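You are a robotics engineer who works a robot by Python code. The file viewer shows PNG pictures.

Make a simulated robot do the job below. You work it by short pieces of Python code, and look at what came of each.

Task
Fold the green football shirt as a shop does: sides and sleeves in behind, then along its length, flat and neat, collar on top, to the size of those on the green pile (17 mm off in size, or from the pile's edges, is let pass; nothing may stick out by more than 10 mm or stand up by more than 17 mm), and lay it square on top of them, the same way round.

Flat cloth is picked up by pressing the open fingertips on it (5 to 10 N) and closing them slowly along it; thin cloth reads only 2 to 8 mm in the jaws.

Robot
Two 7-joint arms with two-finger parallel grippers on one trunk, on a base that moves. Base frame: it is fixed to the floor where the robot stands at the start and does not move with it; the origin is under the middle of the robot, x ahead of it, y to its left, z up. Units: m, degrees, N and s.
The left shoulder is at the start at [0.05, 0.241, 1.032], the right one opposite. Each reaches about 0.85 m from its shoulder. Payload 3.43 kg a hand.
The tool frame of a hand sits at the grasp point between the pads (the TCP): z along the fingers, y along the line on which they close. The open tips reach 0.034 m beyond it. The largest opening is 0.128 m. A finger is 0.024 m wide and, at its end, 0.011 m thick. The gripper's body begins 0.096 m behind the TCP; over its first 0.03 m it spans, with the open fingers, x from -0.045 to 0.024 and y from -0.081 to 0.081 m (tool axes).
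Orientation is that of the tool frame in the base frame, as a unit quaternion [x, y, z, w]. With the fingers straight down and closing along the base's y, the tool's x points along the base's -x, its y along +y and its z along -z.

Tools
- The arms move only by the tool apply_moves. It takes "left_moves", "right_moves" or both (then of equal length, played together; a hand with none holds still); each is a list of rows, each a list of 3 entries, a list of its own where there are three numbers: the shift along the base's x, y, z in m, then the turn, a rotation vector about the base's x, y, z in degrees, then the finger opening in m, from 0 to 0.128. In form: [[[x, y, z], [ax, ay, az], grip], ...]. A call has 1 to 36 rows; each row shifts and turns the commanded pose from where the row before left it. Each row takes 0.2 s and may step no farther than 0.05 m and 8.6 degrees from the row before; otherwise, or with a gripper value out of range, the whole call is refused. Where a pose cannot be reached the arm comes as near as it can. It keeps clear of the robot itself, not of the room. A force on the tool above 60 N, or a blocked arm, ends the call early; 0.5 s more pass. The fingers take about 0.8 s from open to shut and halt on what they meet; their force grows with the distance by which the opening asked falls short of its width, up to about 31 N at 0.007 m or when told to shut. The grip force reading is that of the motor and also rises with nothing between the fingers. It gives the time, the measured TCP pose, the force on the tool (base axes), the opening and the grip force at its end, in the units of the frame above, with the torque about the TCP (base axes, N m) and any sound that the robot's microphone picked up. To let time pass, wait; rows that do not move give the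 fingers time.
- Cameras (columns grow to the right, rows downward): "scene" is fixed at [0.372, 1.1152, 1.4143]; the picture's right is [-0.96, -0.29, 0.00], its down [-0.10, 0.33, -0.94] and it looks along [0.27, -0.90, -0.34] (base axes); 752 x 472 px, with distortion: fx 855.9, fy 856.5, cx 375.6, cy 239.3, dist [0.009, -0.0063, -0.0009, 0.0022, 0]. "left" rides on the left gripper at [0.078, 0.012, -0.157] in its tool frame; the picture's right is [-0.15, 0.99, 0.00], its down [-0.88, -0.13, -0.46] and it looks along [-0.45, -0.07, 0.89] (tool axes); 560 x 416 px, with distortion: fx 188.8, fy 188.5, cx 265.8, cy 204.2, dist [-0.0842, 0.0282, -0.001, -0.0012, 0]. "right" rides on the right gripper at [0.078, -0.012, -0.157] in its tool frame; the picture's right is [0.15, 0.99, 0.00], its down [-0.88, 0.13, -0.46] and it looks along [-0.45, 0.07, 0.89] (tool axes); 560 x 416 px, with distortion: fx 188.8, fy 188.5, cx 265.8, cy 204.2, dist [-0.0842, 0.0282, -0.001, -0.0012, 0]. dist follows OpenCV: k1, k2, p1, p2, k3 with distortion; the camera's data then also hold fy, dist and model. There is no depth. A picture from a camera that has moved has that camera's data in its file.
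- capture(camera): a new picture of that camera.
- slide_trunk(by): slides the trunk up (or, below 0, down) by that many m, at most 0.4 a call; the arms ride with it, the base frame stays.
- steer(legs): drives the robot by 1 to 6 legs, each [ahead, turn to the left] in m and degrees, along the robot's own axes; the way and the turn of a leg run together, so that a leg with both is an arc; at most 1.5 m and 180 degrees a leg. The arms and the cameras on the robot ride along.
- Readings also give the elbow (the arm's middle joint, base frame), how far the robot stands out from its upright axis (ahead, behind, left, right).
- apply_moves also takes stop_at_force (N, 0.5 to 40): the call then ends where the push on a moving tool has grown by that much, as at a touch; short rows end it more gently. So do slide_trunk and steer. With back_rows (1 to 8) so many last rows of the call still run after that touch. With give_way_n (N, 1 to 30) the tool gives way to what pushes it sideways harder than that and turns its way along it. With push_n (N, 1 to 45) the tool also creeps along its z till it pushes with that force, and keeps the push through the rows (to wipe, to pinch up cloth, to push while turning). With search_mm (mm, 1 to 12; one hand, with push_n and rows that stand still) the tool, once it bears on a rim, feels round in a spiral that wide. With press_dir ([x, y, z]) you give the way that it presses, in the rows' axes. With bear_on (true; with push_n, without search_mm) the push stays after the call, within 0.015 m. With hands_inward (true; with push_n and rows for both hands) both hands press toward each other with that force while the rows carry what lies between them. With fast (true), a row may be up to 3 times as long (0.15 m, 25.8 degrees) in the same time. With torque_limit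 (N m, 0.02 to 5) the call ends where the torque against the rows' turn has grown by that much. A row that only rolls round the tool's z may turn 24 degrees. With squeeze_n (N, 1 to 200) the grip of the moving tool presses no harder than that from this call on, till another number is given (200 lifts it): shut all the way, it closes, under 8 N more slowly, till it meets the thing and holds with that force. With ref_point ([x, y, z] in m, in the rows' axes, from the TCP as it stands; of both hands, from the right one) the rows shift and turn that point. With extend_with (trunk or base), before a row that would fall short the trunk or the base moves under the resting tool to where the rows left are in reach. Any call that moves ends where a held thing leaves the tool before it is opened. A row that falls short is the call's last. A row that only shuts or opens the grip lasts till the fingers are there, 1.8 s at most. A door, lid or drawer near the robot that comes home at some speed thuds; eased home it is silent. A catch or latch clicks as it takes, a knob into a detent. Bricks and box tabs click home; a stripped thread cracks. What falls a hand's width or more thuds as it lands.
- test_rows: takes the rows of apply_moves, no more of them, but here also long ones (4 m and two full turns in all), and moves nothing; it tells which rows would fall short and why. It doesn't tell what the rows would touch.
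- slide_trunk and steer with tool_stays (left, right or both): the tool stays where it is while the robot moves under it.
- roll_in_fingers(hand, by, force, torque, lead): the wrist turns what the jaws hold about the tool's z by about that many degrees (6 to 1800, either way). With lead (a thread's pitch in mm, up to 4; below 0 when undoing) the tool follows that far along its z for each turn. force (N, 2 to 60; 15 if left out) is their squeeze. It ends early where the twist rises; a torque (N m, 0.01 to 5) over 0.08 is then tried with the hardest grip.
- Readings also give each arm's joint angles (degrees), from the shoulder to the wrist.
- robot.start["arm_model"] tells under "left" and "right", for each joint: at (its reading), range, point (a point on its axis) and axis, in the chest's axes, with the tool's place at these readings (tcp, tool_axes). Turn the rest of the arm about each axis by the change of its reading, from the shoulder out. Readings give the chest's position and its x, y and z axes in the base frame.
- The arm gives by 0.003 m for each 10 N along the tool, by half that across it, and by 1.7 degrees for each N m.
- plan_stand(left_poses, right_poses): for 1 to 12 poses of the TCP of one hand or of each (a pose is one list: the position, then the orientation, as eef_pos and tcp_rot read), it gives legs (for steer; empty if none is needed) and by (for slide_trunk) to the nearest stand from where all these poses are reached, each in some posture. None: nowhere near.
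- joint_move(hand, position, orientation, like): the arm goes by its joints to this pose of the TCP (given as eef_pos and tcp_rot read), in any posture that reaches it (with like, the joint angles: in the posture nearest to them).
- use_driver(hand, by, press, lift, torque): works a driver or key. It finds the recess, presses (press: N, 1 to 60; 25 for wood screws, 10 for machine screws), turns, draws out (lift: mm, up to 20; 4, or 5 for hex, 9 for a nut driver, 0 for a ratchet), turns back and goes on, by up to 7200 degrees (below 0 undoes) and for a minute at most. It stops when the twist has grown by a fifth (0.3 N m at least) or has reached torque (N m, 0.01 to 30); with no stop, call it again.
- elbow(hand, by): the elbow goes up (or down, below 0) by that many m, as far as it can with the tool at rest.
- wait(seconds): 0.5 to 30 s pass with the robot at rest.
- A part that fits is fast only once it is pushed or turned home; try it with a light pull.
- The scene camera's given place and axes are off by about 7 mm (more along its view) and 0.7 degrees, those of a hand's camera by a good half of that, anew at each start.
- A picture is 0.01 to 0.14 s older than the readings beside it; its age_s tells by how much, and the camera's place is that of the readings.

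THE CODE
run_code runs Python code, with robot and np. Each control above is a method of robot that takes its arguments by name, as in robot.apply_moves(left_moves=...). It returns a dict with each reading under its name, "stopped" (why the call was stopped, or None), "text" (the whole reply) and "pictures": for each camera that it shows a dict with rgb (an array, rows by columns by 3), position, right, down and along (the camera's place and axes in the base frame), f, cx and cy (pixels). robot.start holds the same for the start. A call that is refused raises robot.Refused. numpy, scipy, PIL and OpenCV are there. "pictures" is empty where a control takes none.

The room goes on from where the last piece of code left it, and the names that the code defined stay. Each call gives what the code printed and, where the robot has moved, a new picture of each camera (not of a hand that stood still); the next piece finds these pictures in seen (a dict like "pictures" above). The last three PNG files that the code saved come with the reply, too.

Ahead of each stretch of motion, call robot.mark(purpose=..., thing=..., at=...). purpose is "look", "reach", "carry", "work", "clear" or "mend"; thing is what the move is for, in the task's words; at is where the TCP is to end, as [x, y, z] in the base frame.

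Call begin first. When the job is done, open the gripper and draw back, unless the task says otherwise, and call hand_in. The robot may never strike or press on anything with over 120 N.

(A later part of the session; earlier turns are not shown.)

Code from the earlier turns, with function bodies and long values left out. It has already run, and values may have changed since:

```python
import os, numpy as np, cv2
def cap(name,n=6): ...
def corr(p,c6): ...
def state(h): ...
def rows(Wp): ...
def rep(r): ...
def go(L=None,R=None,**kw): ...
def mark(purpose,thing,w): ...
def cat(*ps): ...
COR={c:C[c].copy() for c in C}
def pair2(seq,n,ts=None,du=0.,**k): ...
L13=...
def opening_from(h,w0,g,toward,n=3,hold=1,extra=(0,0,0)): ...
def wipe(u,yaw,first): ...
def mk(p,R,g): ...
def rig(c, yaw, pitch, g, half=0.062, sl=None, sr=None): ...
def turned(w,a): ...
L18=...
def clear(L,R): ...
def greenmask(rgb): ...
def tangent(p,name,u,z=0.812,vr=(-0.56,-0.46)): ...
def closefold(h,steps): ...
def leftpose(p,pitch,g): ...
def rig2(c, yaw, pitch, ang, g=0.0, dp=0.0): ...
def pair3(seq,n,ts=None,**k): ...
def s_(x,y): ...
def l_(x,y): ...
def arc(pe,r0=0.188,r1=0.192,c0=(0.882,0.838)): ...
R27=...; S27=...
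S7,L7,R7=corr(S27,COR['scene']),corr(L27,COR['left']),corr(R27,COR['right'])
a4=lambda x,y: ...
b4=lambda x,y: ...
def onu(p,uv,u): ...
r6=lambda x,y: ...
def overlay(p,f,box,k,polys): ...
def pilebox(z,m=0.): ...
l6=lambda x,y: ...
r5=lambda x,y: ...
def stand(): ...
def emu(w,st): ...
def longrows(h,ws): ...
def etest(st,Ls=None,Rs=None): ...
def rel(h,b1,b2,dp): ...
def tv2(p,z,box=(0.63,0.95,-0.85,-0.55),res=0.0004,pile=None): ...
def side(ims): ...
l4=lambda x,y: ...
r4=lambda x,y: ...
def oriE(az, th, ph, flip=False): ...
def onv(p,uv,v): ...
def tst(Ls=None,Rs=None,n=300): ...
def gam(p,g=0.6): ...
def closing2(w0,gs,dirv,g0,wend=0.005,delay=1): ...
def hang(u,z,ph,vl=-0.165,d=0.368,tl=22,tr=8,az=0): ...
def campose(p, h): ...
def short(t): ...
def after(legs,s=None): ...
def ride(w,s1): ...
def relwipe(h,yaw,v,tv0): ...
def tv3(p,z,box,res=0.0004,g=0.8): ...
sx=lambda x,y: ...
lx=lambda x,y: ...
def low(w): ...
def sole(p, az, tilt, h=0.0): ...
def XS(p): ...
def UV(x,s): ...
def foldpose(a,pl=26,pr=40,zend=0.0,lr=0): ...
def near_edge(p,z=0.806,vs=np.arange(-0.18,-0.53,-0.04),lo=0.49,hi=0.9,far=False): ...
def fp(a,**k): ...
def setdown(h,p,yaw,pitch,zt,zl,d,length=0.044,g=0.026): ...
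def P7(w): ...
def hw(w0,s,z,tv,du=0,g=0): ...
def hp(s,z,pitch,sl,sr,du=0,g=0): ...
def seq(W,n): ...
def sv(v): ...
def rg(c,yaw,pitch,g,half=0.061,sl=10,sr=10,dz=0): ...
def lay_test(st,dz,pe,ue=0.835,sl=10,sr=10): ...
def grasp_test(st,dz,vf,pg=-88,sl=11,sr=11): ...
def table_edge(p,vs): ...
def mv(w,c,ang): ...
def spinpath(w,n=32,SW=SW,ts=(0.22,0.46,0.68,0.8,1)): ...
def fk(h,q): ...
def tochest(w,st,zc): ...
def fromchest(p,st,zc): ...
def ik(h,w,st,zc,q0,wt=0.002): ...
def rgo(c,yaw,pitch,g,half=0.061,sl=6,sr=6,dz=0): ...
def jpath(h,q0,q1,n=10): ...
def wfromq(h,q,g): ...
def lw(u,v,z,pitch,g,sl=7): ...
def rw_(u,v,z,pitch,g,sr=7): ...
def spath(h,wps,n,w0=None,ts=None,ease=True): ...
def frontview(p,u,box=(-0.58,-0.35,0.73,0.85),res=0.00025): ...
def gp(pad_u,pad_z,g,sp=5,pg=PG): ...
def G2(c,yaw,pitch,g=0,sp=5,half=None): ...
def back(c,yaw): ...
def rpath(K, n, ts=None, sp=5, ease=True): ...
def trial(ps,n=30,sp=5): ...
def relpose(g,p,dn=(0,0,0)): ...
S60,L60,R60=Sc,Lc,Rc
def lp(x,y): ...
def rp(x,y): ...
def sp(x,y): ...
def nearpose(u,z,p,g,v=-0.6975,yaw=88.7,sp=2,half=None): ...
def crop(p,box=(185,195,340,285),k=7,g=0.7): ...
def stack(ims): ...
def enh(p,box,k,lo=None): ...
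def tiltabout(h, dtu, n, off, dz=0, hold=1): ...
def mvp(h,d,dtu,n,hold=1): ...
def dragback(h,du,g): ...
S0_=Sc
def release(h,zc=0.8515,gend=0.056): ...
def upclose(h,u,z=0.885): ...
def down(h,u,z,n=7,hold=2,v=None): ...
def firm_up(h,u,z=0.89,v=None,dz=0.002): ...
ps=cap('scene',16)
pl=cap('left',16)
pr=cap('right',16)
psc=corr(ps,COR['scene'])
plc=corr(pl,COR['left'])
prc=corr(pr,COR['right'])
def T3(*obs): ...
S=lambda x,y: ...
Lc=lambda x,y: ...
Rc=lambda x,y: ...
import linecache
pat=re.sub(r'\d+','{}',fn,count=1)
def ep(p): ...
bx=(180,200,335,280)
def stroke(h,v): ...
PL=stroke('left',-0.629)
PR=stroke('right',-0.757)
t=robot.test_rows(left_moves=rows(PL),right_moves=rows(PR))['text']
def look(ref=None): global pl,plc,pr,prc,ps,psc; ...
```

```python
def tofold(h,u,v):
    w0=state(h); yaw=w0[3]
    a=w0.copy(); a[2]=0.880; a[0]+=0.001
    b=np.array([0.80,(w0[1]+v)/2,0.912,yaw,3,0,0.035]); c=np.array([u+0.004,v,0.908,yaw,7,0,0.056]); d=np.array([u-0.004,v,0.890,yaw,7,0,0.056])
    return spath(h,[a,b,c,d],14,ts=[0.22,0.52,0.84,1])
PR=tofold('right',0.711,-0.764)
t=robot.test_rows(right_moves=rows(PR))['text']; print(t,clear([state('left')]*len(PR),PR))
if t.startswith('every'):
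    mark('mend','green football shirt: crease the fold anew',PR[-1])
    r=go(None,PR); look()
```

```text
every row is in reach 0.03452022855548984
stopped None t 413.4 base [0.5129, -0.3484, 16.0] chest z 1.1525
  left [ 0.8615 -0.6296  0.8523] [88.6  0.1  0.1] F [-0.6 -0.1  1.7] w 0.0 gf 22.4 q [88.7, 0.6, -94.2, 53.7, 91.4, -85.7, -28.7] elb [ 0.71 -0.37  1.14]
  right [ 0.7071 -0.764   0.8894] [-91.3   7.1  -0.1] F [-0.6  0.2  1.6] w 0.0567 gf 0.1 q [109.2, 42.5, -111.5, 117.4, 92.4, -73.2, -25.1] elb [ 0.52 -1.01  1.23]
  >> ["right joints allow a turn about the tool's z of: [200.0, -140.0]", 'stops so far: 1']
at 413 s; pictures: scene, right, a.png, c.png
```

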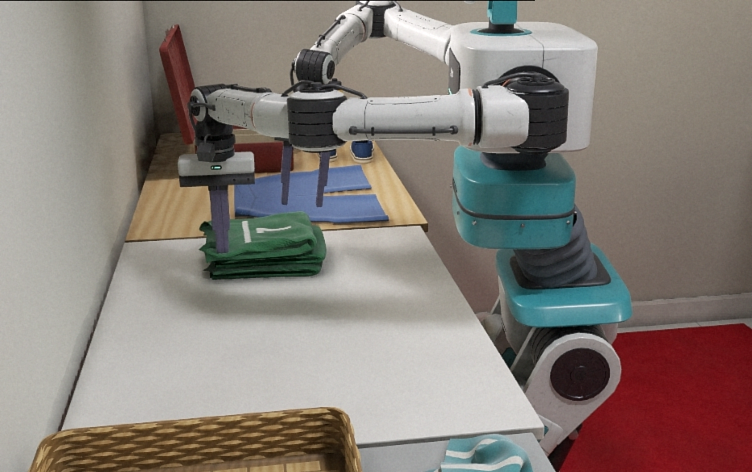

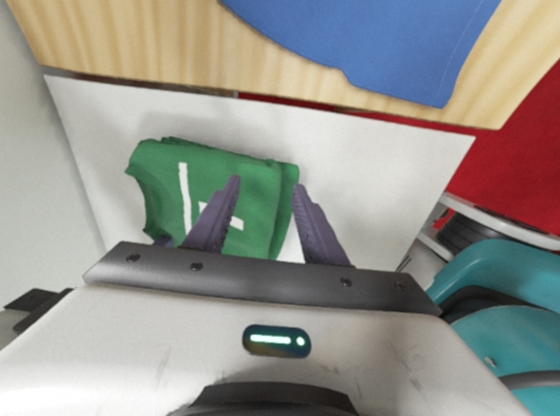

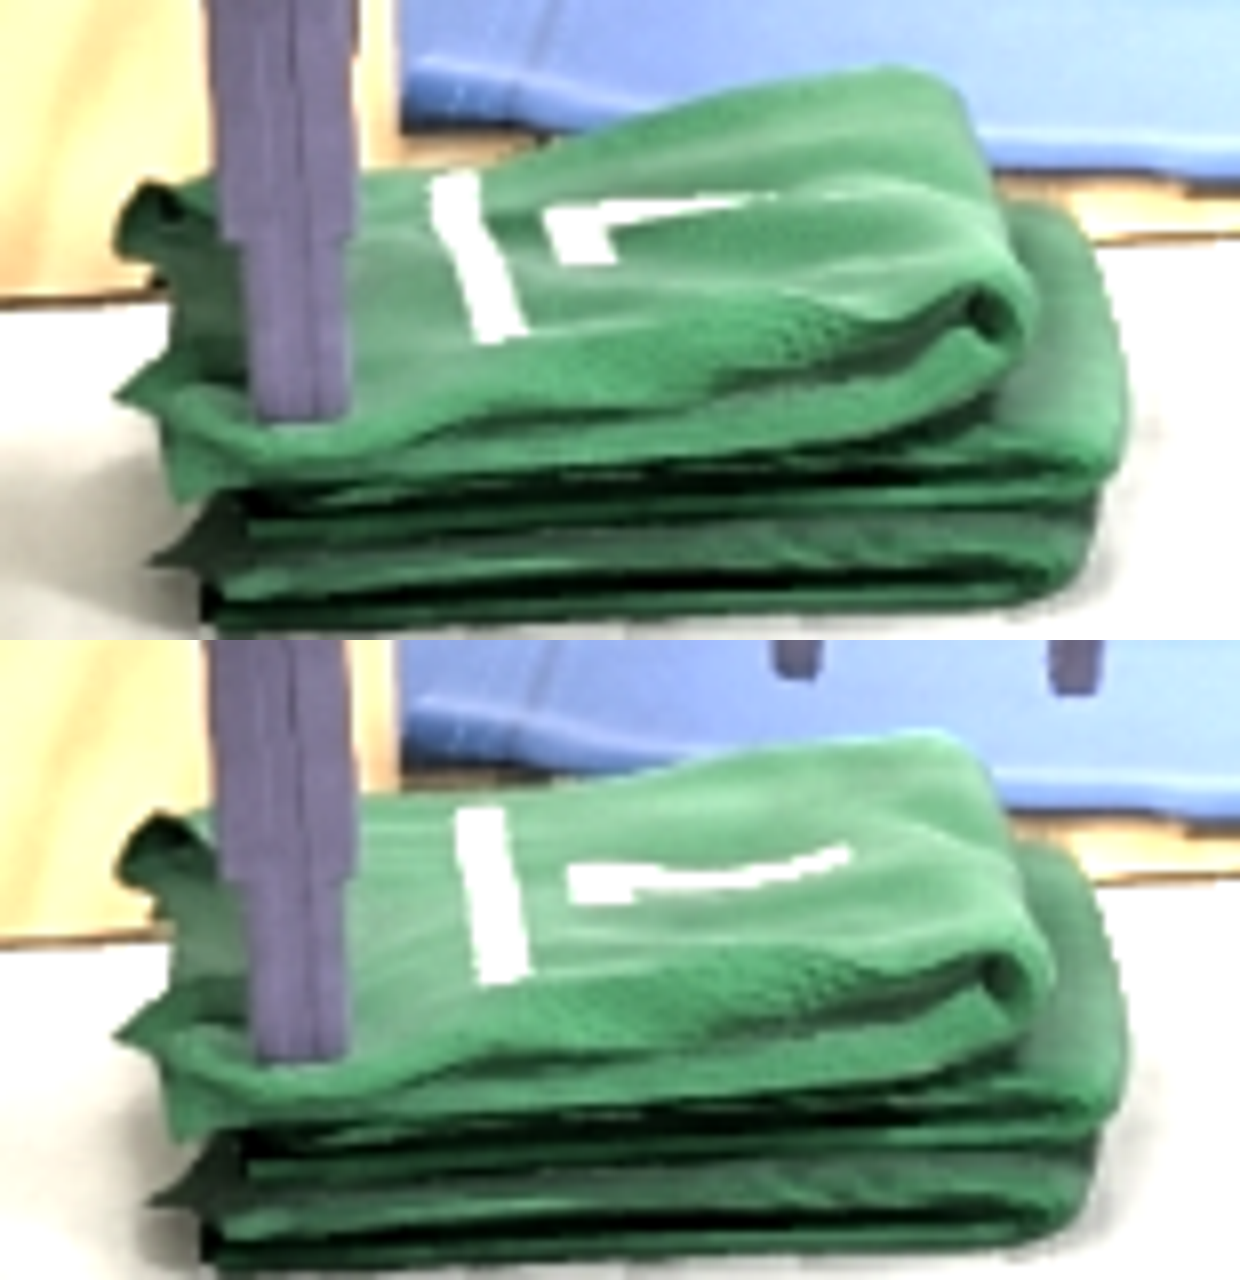

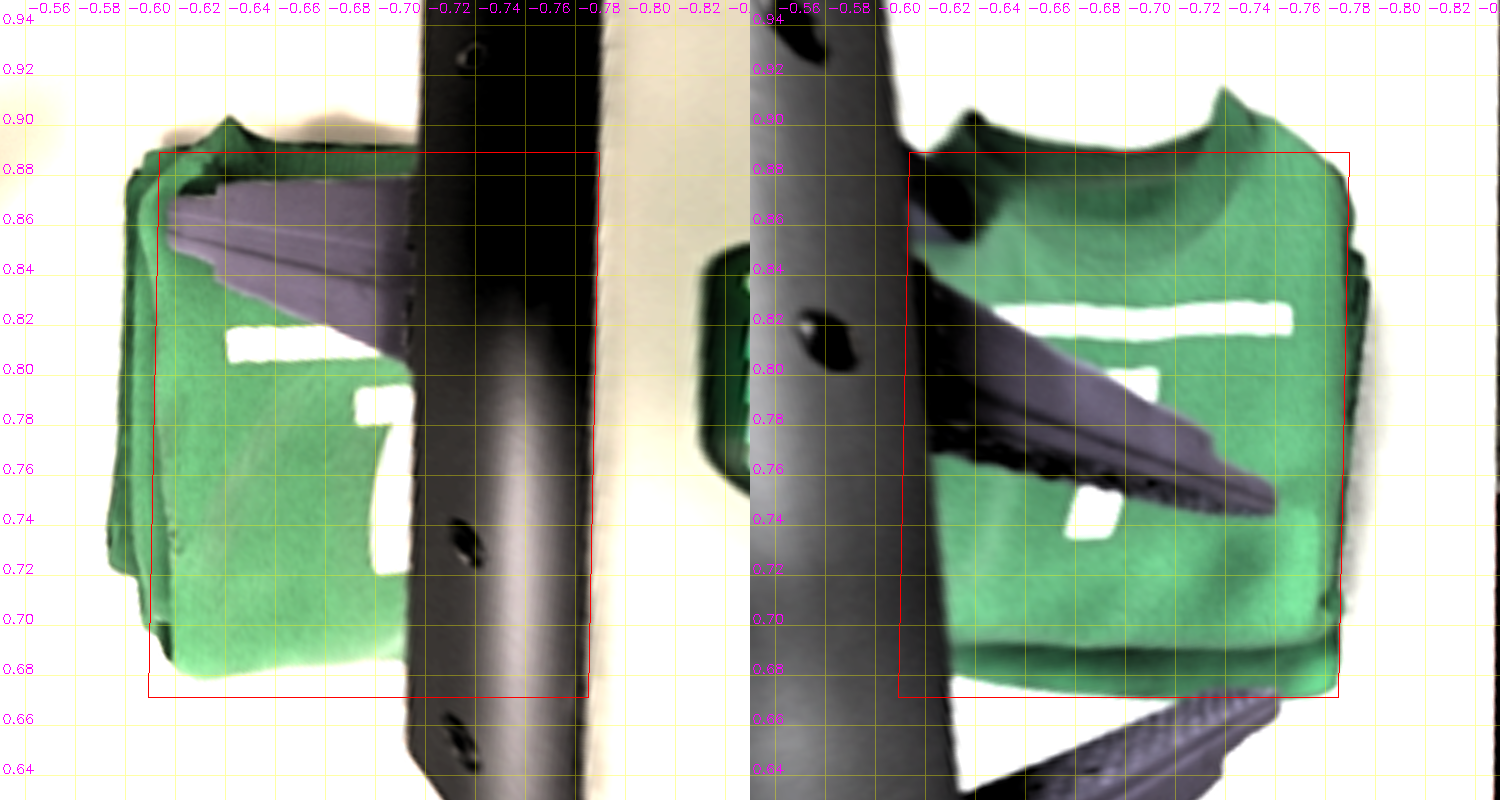

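```python
def pin(h,u,z=0.847):
    w0=state(h); b=w0.copy(); b[0]=u; b[2]=z; b[4]=7; b[5]=0
    P=spath(h,[b],7); return np.vstack([P,P[-1:]])
PR=pin('right',0.712)
mark('mend','green football shirt: crease the fold anew',PR[-1])
r=go(None,PR)
PL=tofold('left',0.711,-0.640)
t=robot.test_rows(left_moves=rows(PL))['text']; print(t,clear(PL,[state('right')]*len(PL)))
if t.startswith('every') and clear(PL,[state('right')]*len(PL))>0.015:
    mark('mend','green football shirt: crease the fold anew',PL[-1])
    r=go(PL)
look()
```

```text
stopped None t 415.2 base [0.5129, -0.3484, 16.0] chest z 1.1526
  left [ 0.8615 -0.6296  0.8524] [88.6  0.1  0.1] F [-0.5 -0.2  1.7] w 0.0 gf 21.8 q [88.7, 0.6, -94.2, 53.7, 91.4, -85.7, -28.7] elb [ 0.71 -0.37  1.14]
  right [ 0.7121 -0.7637  0.8479] [-91.3   7.2  -0. ] F [-0.8  0.2  3.8] w 0.0564 gf 0.1 q [104.0, 41.2, -113.7, 115.9, 86.7, -69.5, -23.9] elb [ 0.53 -1.01  1.2 ]
  >> ["right joints allow a turn about the tool's z of: [190.0, -140.0]", 'stops so far: 1']
every row is in reach 0.029676118053375247
stopped None t 418.5 base [0.5129, -0.3484, 16.0] chest z 1.1544
  left [ 0.7075 -0.6407  0.8896] [88.7  7.  -0.2] F [-1.   0.5  0.9] w 0.0567 gf 0.1 q [94.1, 6.5, -93.6, 97.9, 86.7, -87.4, 9.8] elb [ 0.71 -0.34  1.18]
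  right [ 0.712  -0.7636  0.8479] [-91.3   7.2  -0. ] F [-0.2  1.   2.6] w 0.0567 gf 0.1 q [103.8, 41.2, -113.8, 115.9, 86.4, -69.3, -23.8] elb [ 0.53 -1.01  1.2 ]
  >> ["left joints allow a turn about the tool's z of: [140.0, -160.0]", 'stops so far: 1']
at 419 s; pictures: scene, right, left, a.png, c.png
```

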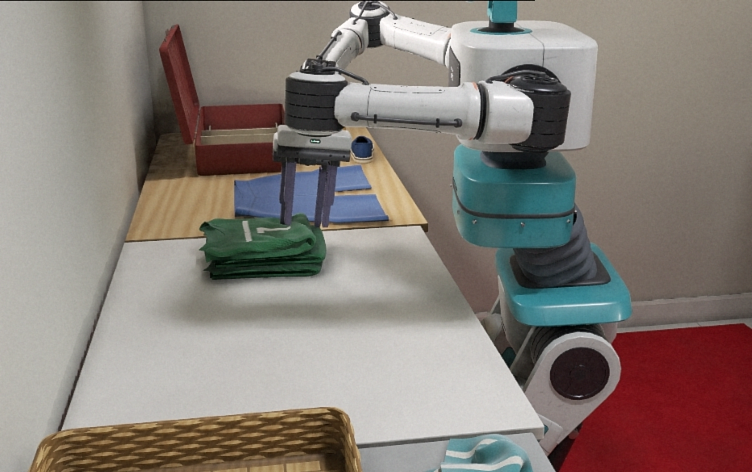

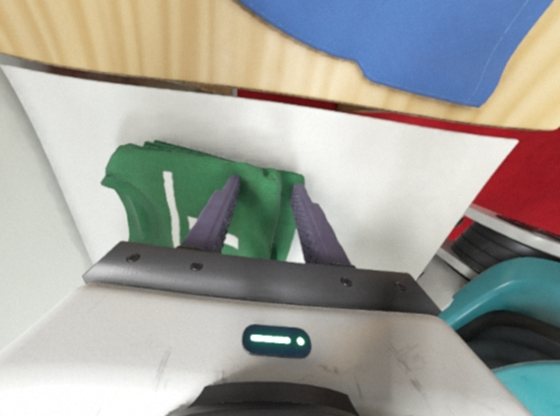

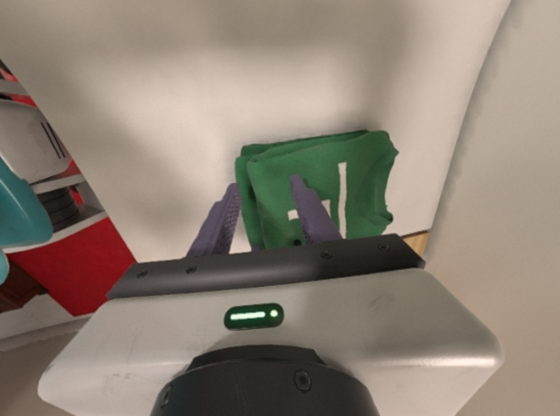

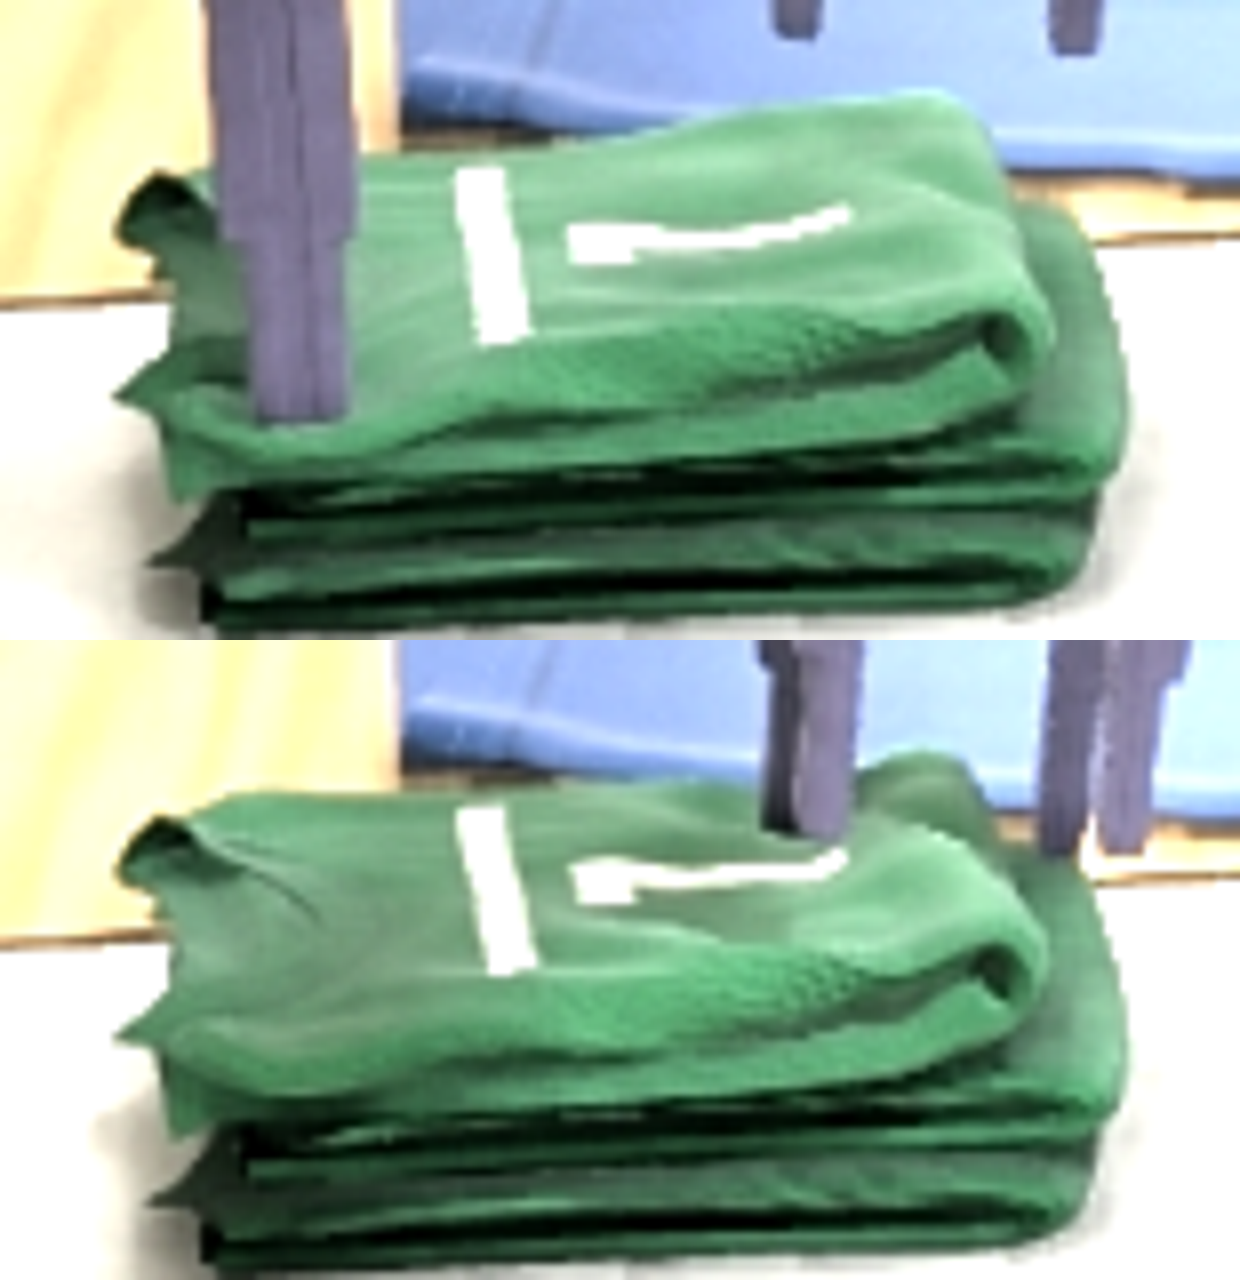

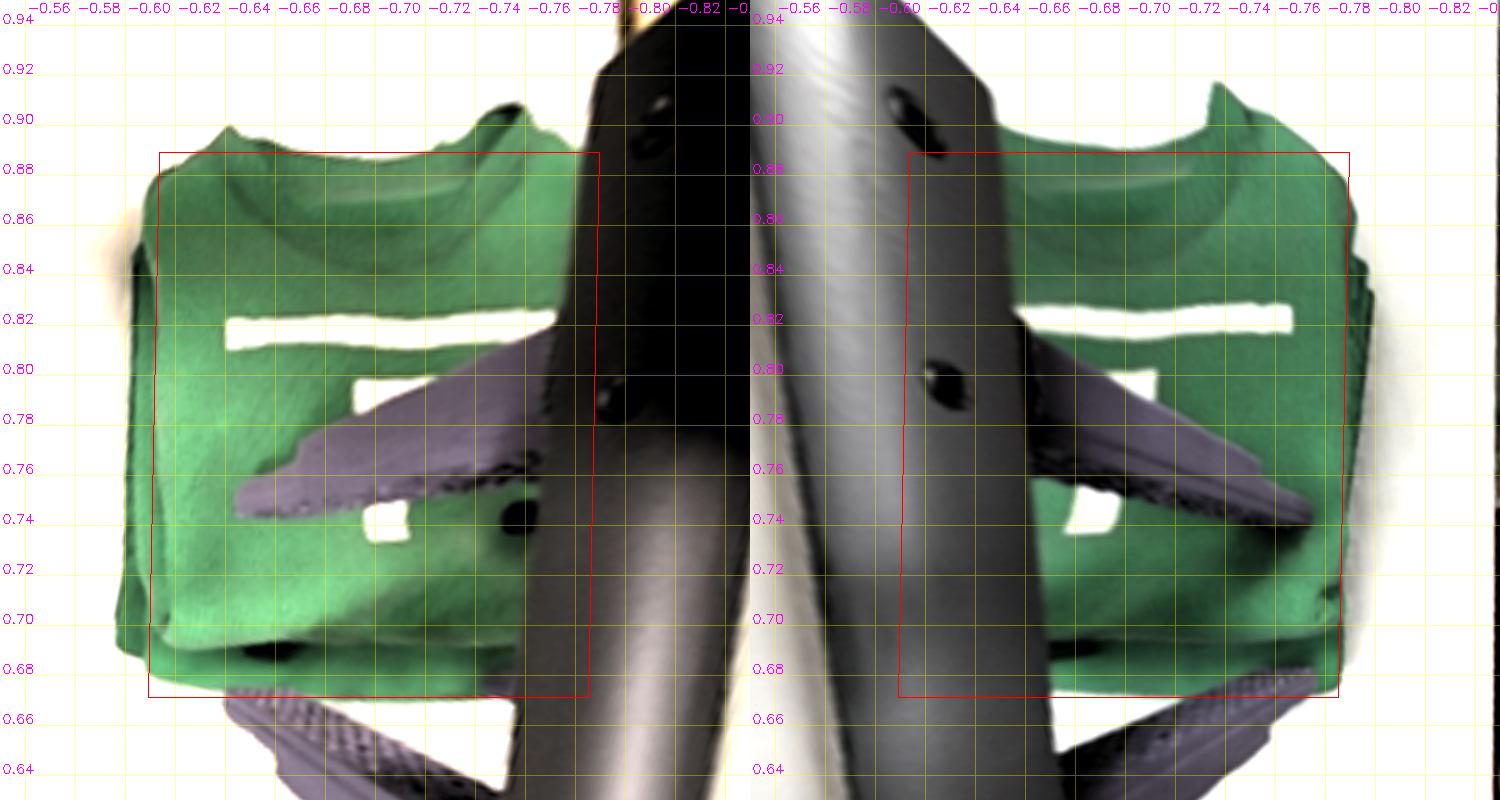

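```python
w0=state('left'); a=w0.copy(); a[0]=0.7075; a[2]=0.868; b=w0.copy(); b[0]=0.7145; b[2]=0.847; b[4]=7; b[5]=0
PL=spath('left',[a,b],8); PL=np.vstack([PL,PL[-1:]])
mark('mend','green football shirt: crease the fold anew',PL[-1])
r=go(PL)
gs=[0.048,0.041,0.034,0.028,0.022,0.017,0.013,0.013,0.013]
dvf=np.array([1.0,-0.023,0.10])
PL=closing2(state('left'),gs,dvf,0.056); PR=closing2(state('right'),gs,dvf,0.056)
mark('mend','folded green football shirt: draw it square on the pile',PL[-1])
r=go(PL,PR); look()
```

```text
stopped None t 420.4 base [0.5129, -0.3484, 16.0] chest z 1.155
  left [ 0.7141 -0.6405  0.8485] [88.6  7.1  0.1] F [-1.9  0.9  4. ] w 0.0564 gf 0.1 q [90.7, 5.9, -97.6, 96.1, 82.9, -83.7, 9.0] elb [ 0.71 -0.34  1.16]
  right [ 0.7118 -0.7638  0.8479] [-91.3   7.2  -0. ] F [0.  1.2 2.5] w 0.0567 gf 0.0 q [103.8, 41.2, -113.9, 115.9, 86.3, -69.2, -23.8] elb [ 0.53 -1.01  1.2 ]
  >> ["left joints allow a turn about the tool's z of: [170.0, -170.0]", 'stops so far: 1']
stopped stopped in row 9 (left hand): the held thing left the tool; the commanded pose is now the measured one t 423.4 base [0.513, -0.3484, 16.0] chest z 1.1549
  left [ 0.7343 -0.6417  0.8517] [88.7  7.2 -0.1] F [-1.1 -0.6  1.7] w 0.013 gf 1.7 q [90.7, 6.2, -97.1, 92.6, 83.2, -83.6, 5.4] elb [ 0.71 -0.34  1.16]
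  right [ 0.732  -0.7641  0.8508] [-91.3   7.    0.2] F [-1.4  0.1  1.3] w 0.013 gf 1.7 q [103.1, 39.6, -112.7, 111.1, 88.2, -69.6, -27.2] elb [ 0.54 -1.    1.2 ]
  >> ["left joints allow a turn about the tool's z of: [170.0, -170.0]", "right joints allow a turn about the tool's z of: [200.0, -140.0]", 'stops so far: 1', 'stopped in row 9 (left hand): the held thing left the tool; the commanded pose is now the measured one']
at 424 s; pictures: scene, right, left, a.png, c.png
```

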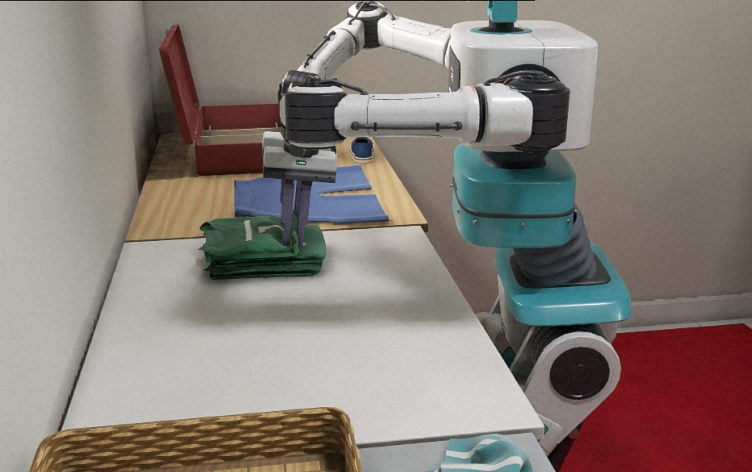

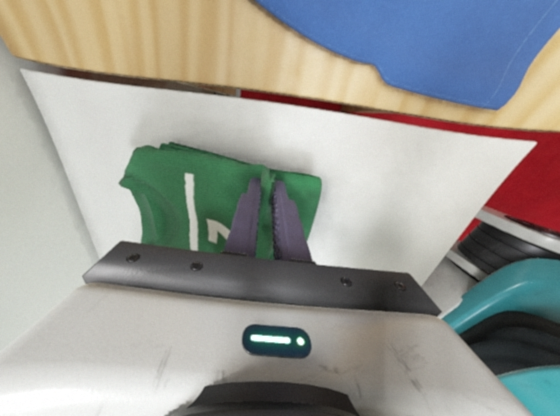

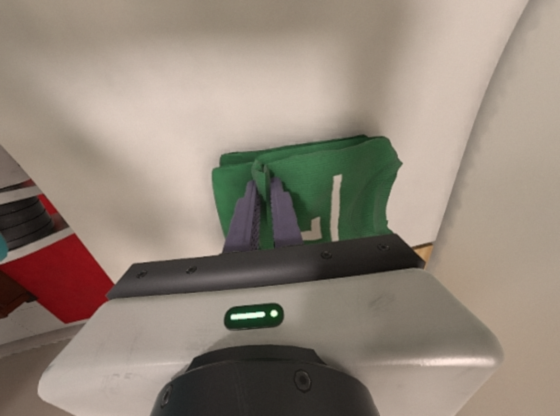

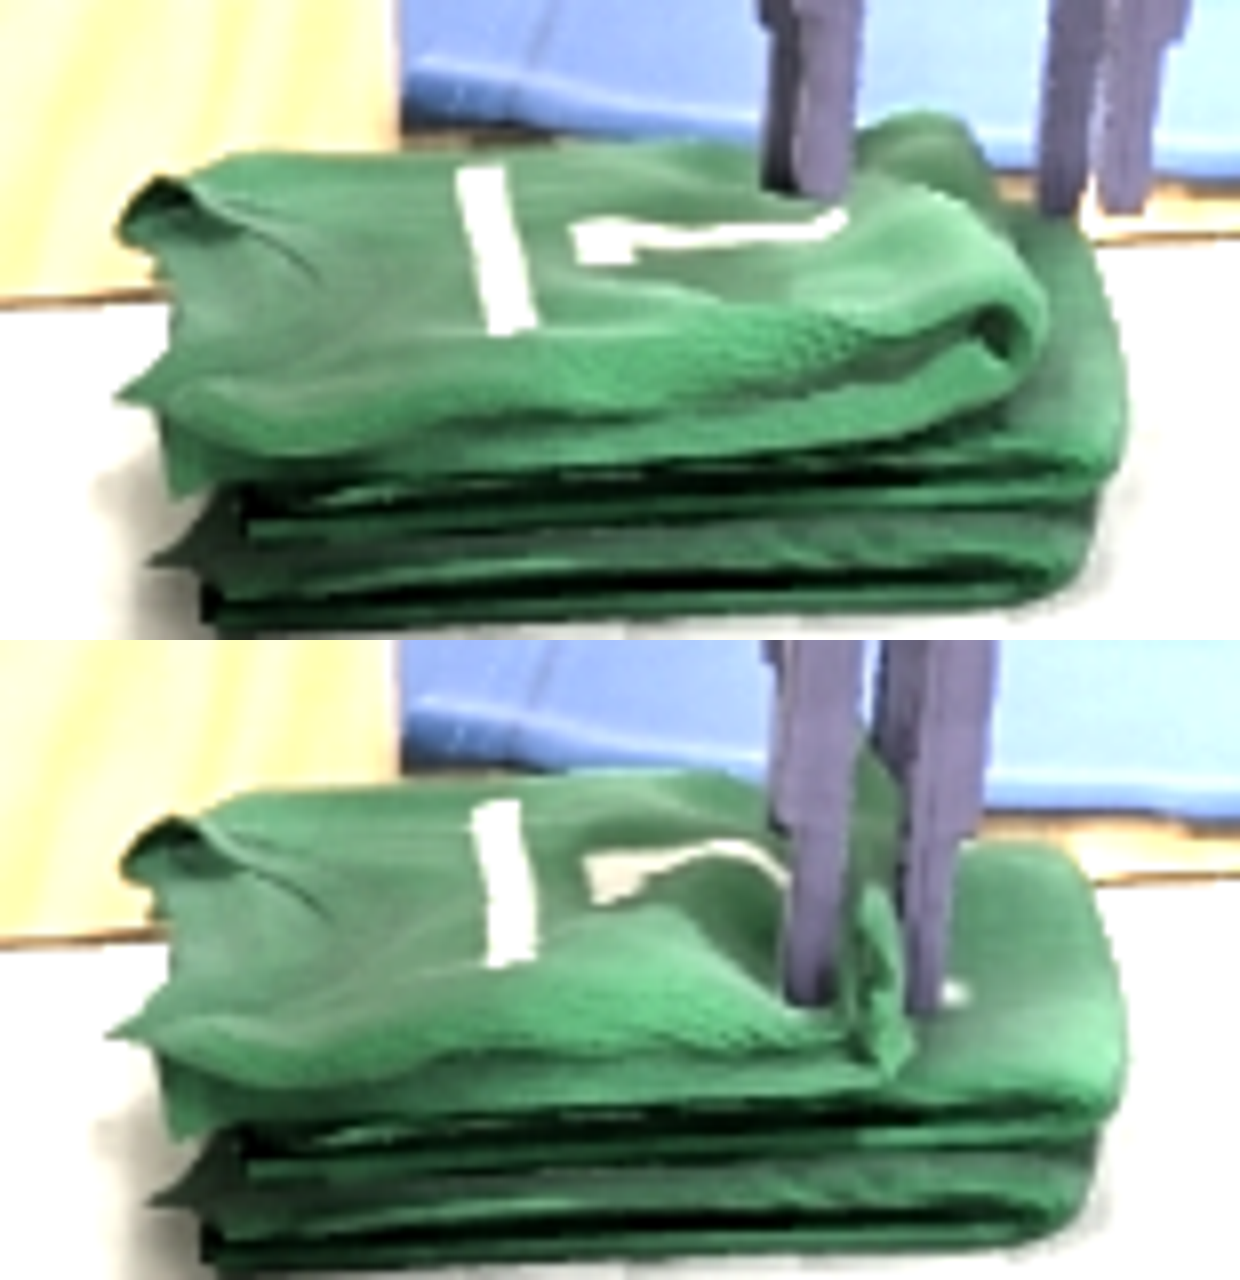

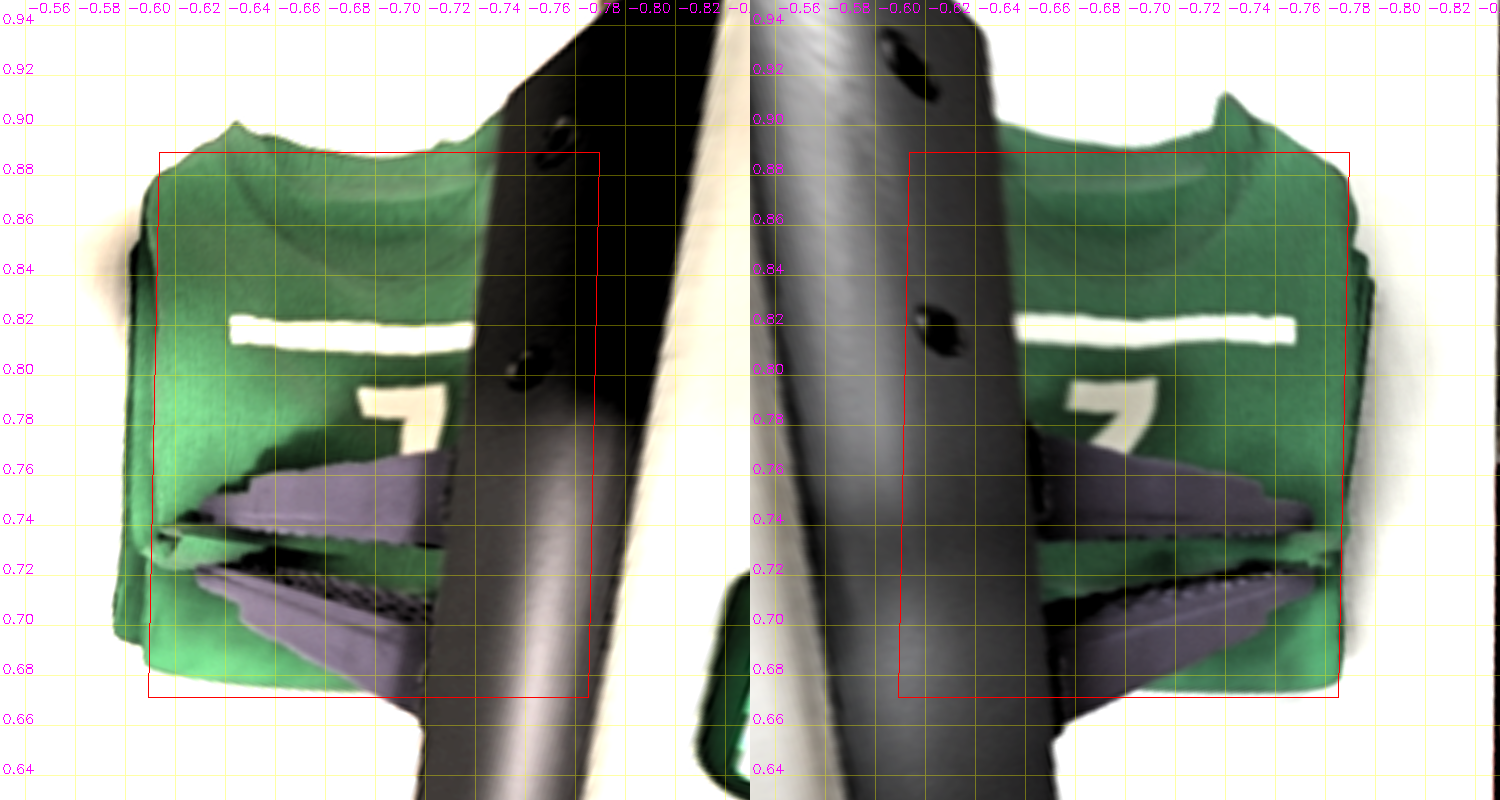

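```python
def dragback2(h,du,g,tu=-15):
    w0=state(h); a=w0.copy(); a[6]=g; b=a.copy(); b[2]+=0.005; b[0]-=0.002; b[4]=2; c=a.copy(); c[2]=0.8595; c[0]-=du; c[1]+=du*0.023; c[4]=tu
    return cat(np.array([w0,a,a,a]),spath(h,[b,c],12,w0=a,ts=[0.25,1]),np.array([c]))
PL=dragback2('left',0.016,0.0085); PR=dragback2('right',0.018,0.008)
t=robot.test_rows(left_moves=rows(PL),right_moves=rows(PR))['text']; print(t,clear(PL,PR))
if t.startswith('every'):
    mark('mend','folded green football shirt: draw it square on the pile',PL[-1])
    r=go(PL,PR); look()
```

```text
every row is in reach 0.029119433203484025
stopped None t 427.4 base [0.5129, -0.3484, 16.0] chest z 1.1549
  left [ 0.7196 -0.6414  0.8586] [ 88.7 -15.   -0.1] F [ 0.6 -0.7  0.7] w 0.0099 gf 6.1 q [85.3, 4.6, -89.9, 73.3, 100.3, -91.3, -13.0] elb [ 0.71 -0.35  1.13]
  right [ 0.7145 -0.7636  0.8586] [-91.4 -15.2   0.2] F [-0.1 -1.3 -0.8] w 0.0091 gf 7.0 q [98.8, 30.1, -109.0, 88.9, 109.3, -86.1, -43.4] elb [ 0.57 -0.96  1.19]
  >> ["left joints allow a turn about the tool's z of: [160.0, -170.0]", "right joints allow a turn about the tool's z of: [230.0, -130.0]", 'stops so far: 1']
at 427 s; pictures: scene, right, left, a.png, c.png
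```

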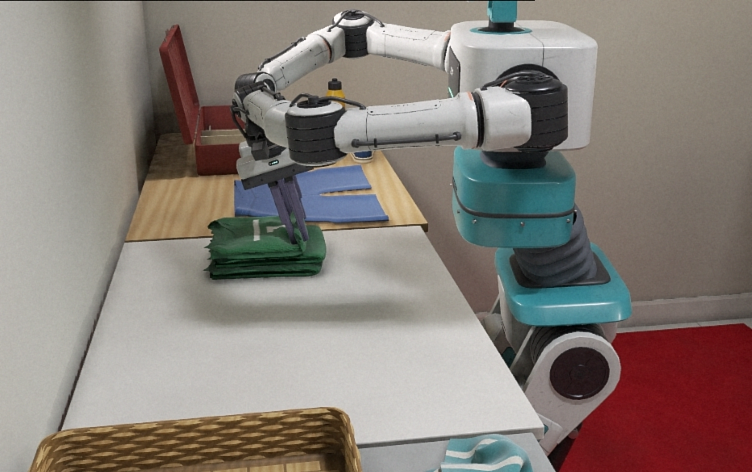

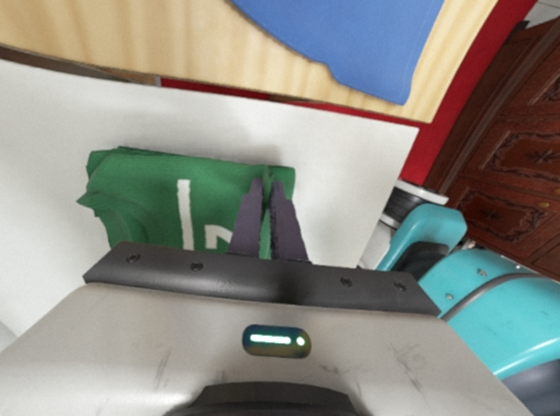

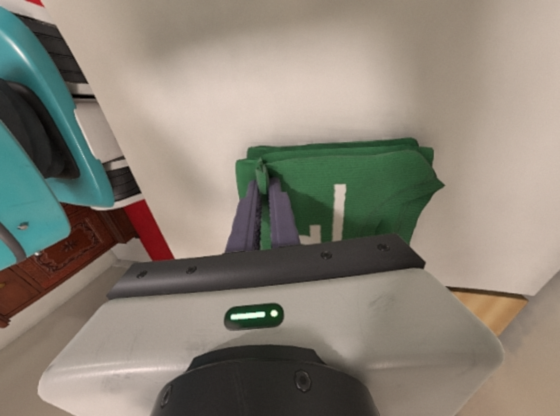

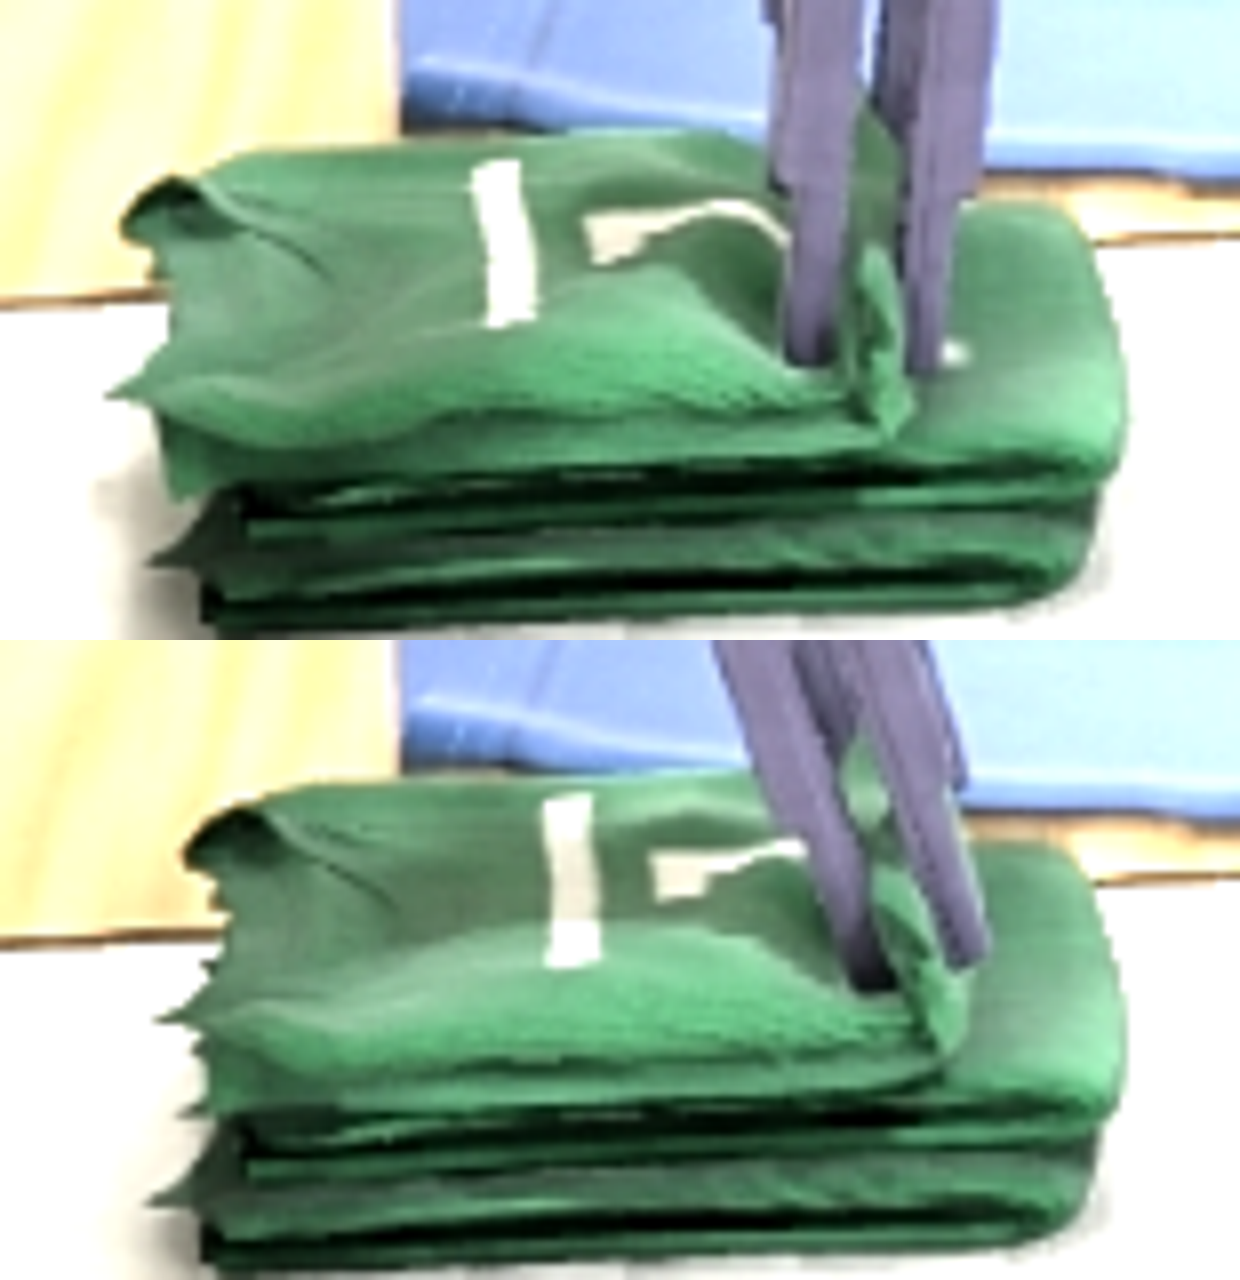

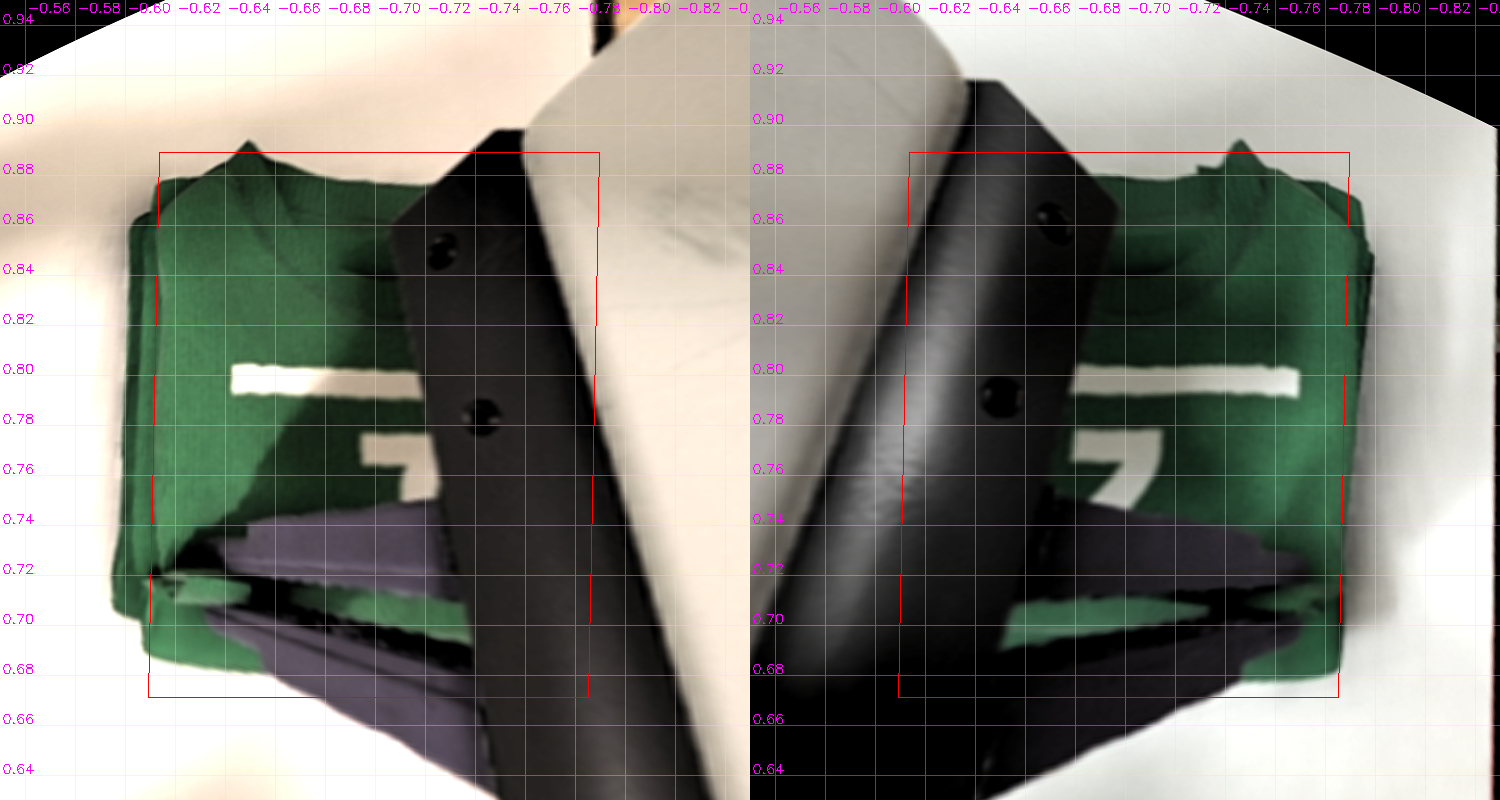

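```python
PL=mvp('left',[-0.004,0,0.0045],-22,7); PR=mvp('right',[-0.003,0,0.0045],-22,7)
t=robot.test_rows(left_moves=rows(PL),right_moves=rows(PR))['text']; print(t,clear(PL,PR))
if t.startswith('every'):
    mark('mend','folded green football shirt: draw it square on the pile',PL[-1])
    r=go(PL,PR); look()
```

```text
every row is in reach 0.028767805633807347
stopped None t 429.1 base [0.5129, -0.3484, 16.0] chest z 1.1549
  left [ 0.7147 -0.6408  0.8631] [ 88.5 -37.    0. ] F [-0.7  0.2  1.1] w 0.0099 gf 5.0 q [80.1, -5.6, -85.8, 40.7, 111.0, -106.3, -32.2] elb [ 0.69 -0.4   1.1 ]
  right [ 0.7115 -0.7633  0.8629] [-91.4 -37.1  -0. ] F [ 1.   0.9 -0.1] w 0.0091 gf 7.3 q [91.1, 15.0, -109.7, 56.5, 120.4, -106.8, -58.2] elb [ 0.61 -0.89  1.15]
  >> ["left joints allow a turn about the tool's z of: [140.0, -170.0]", "right joints allow a turn about the tool's z of: [240.0, -110.0]", 'stops so far: 1']
at 429 s; pictures: scene, right, left, a.png, c.png
```

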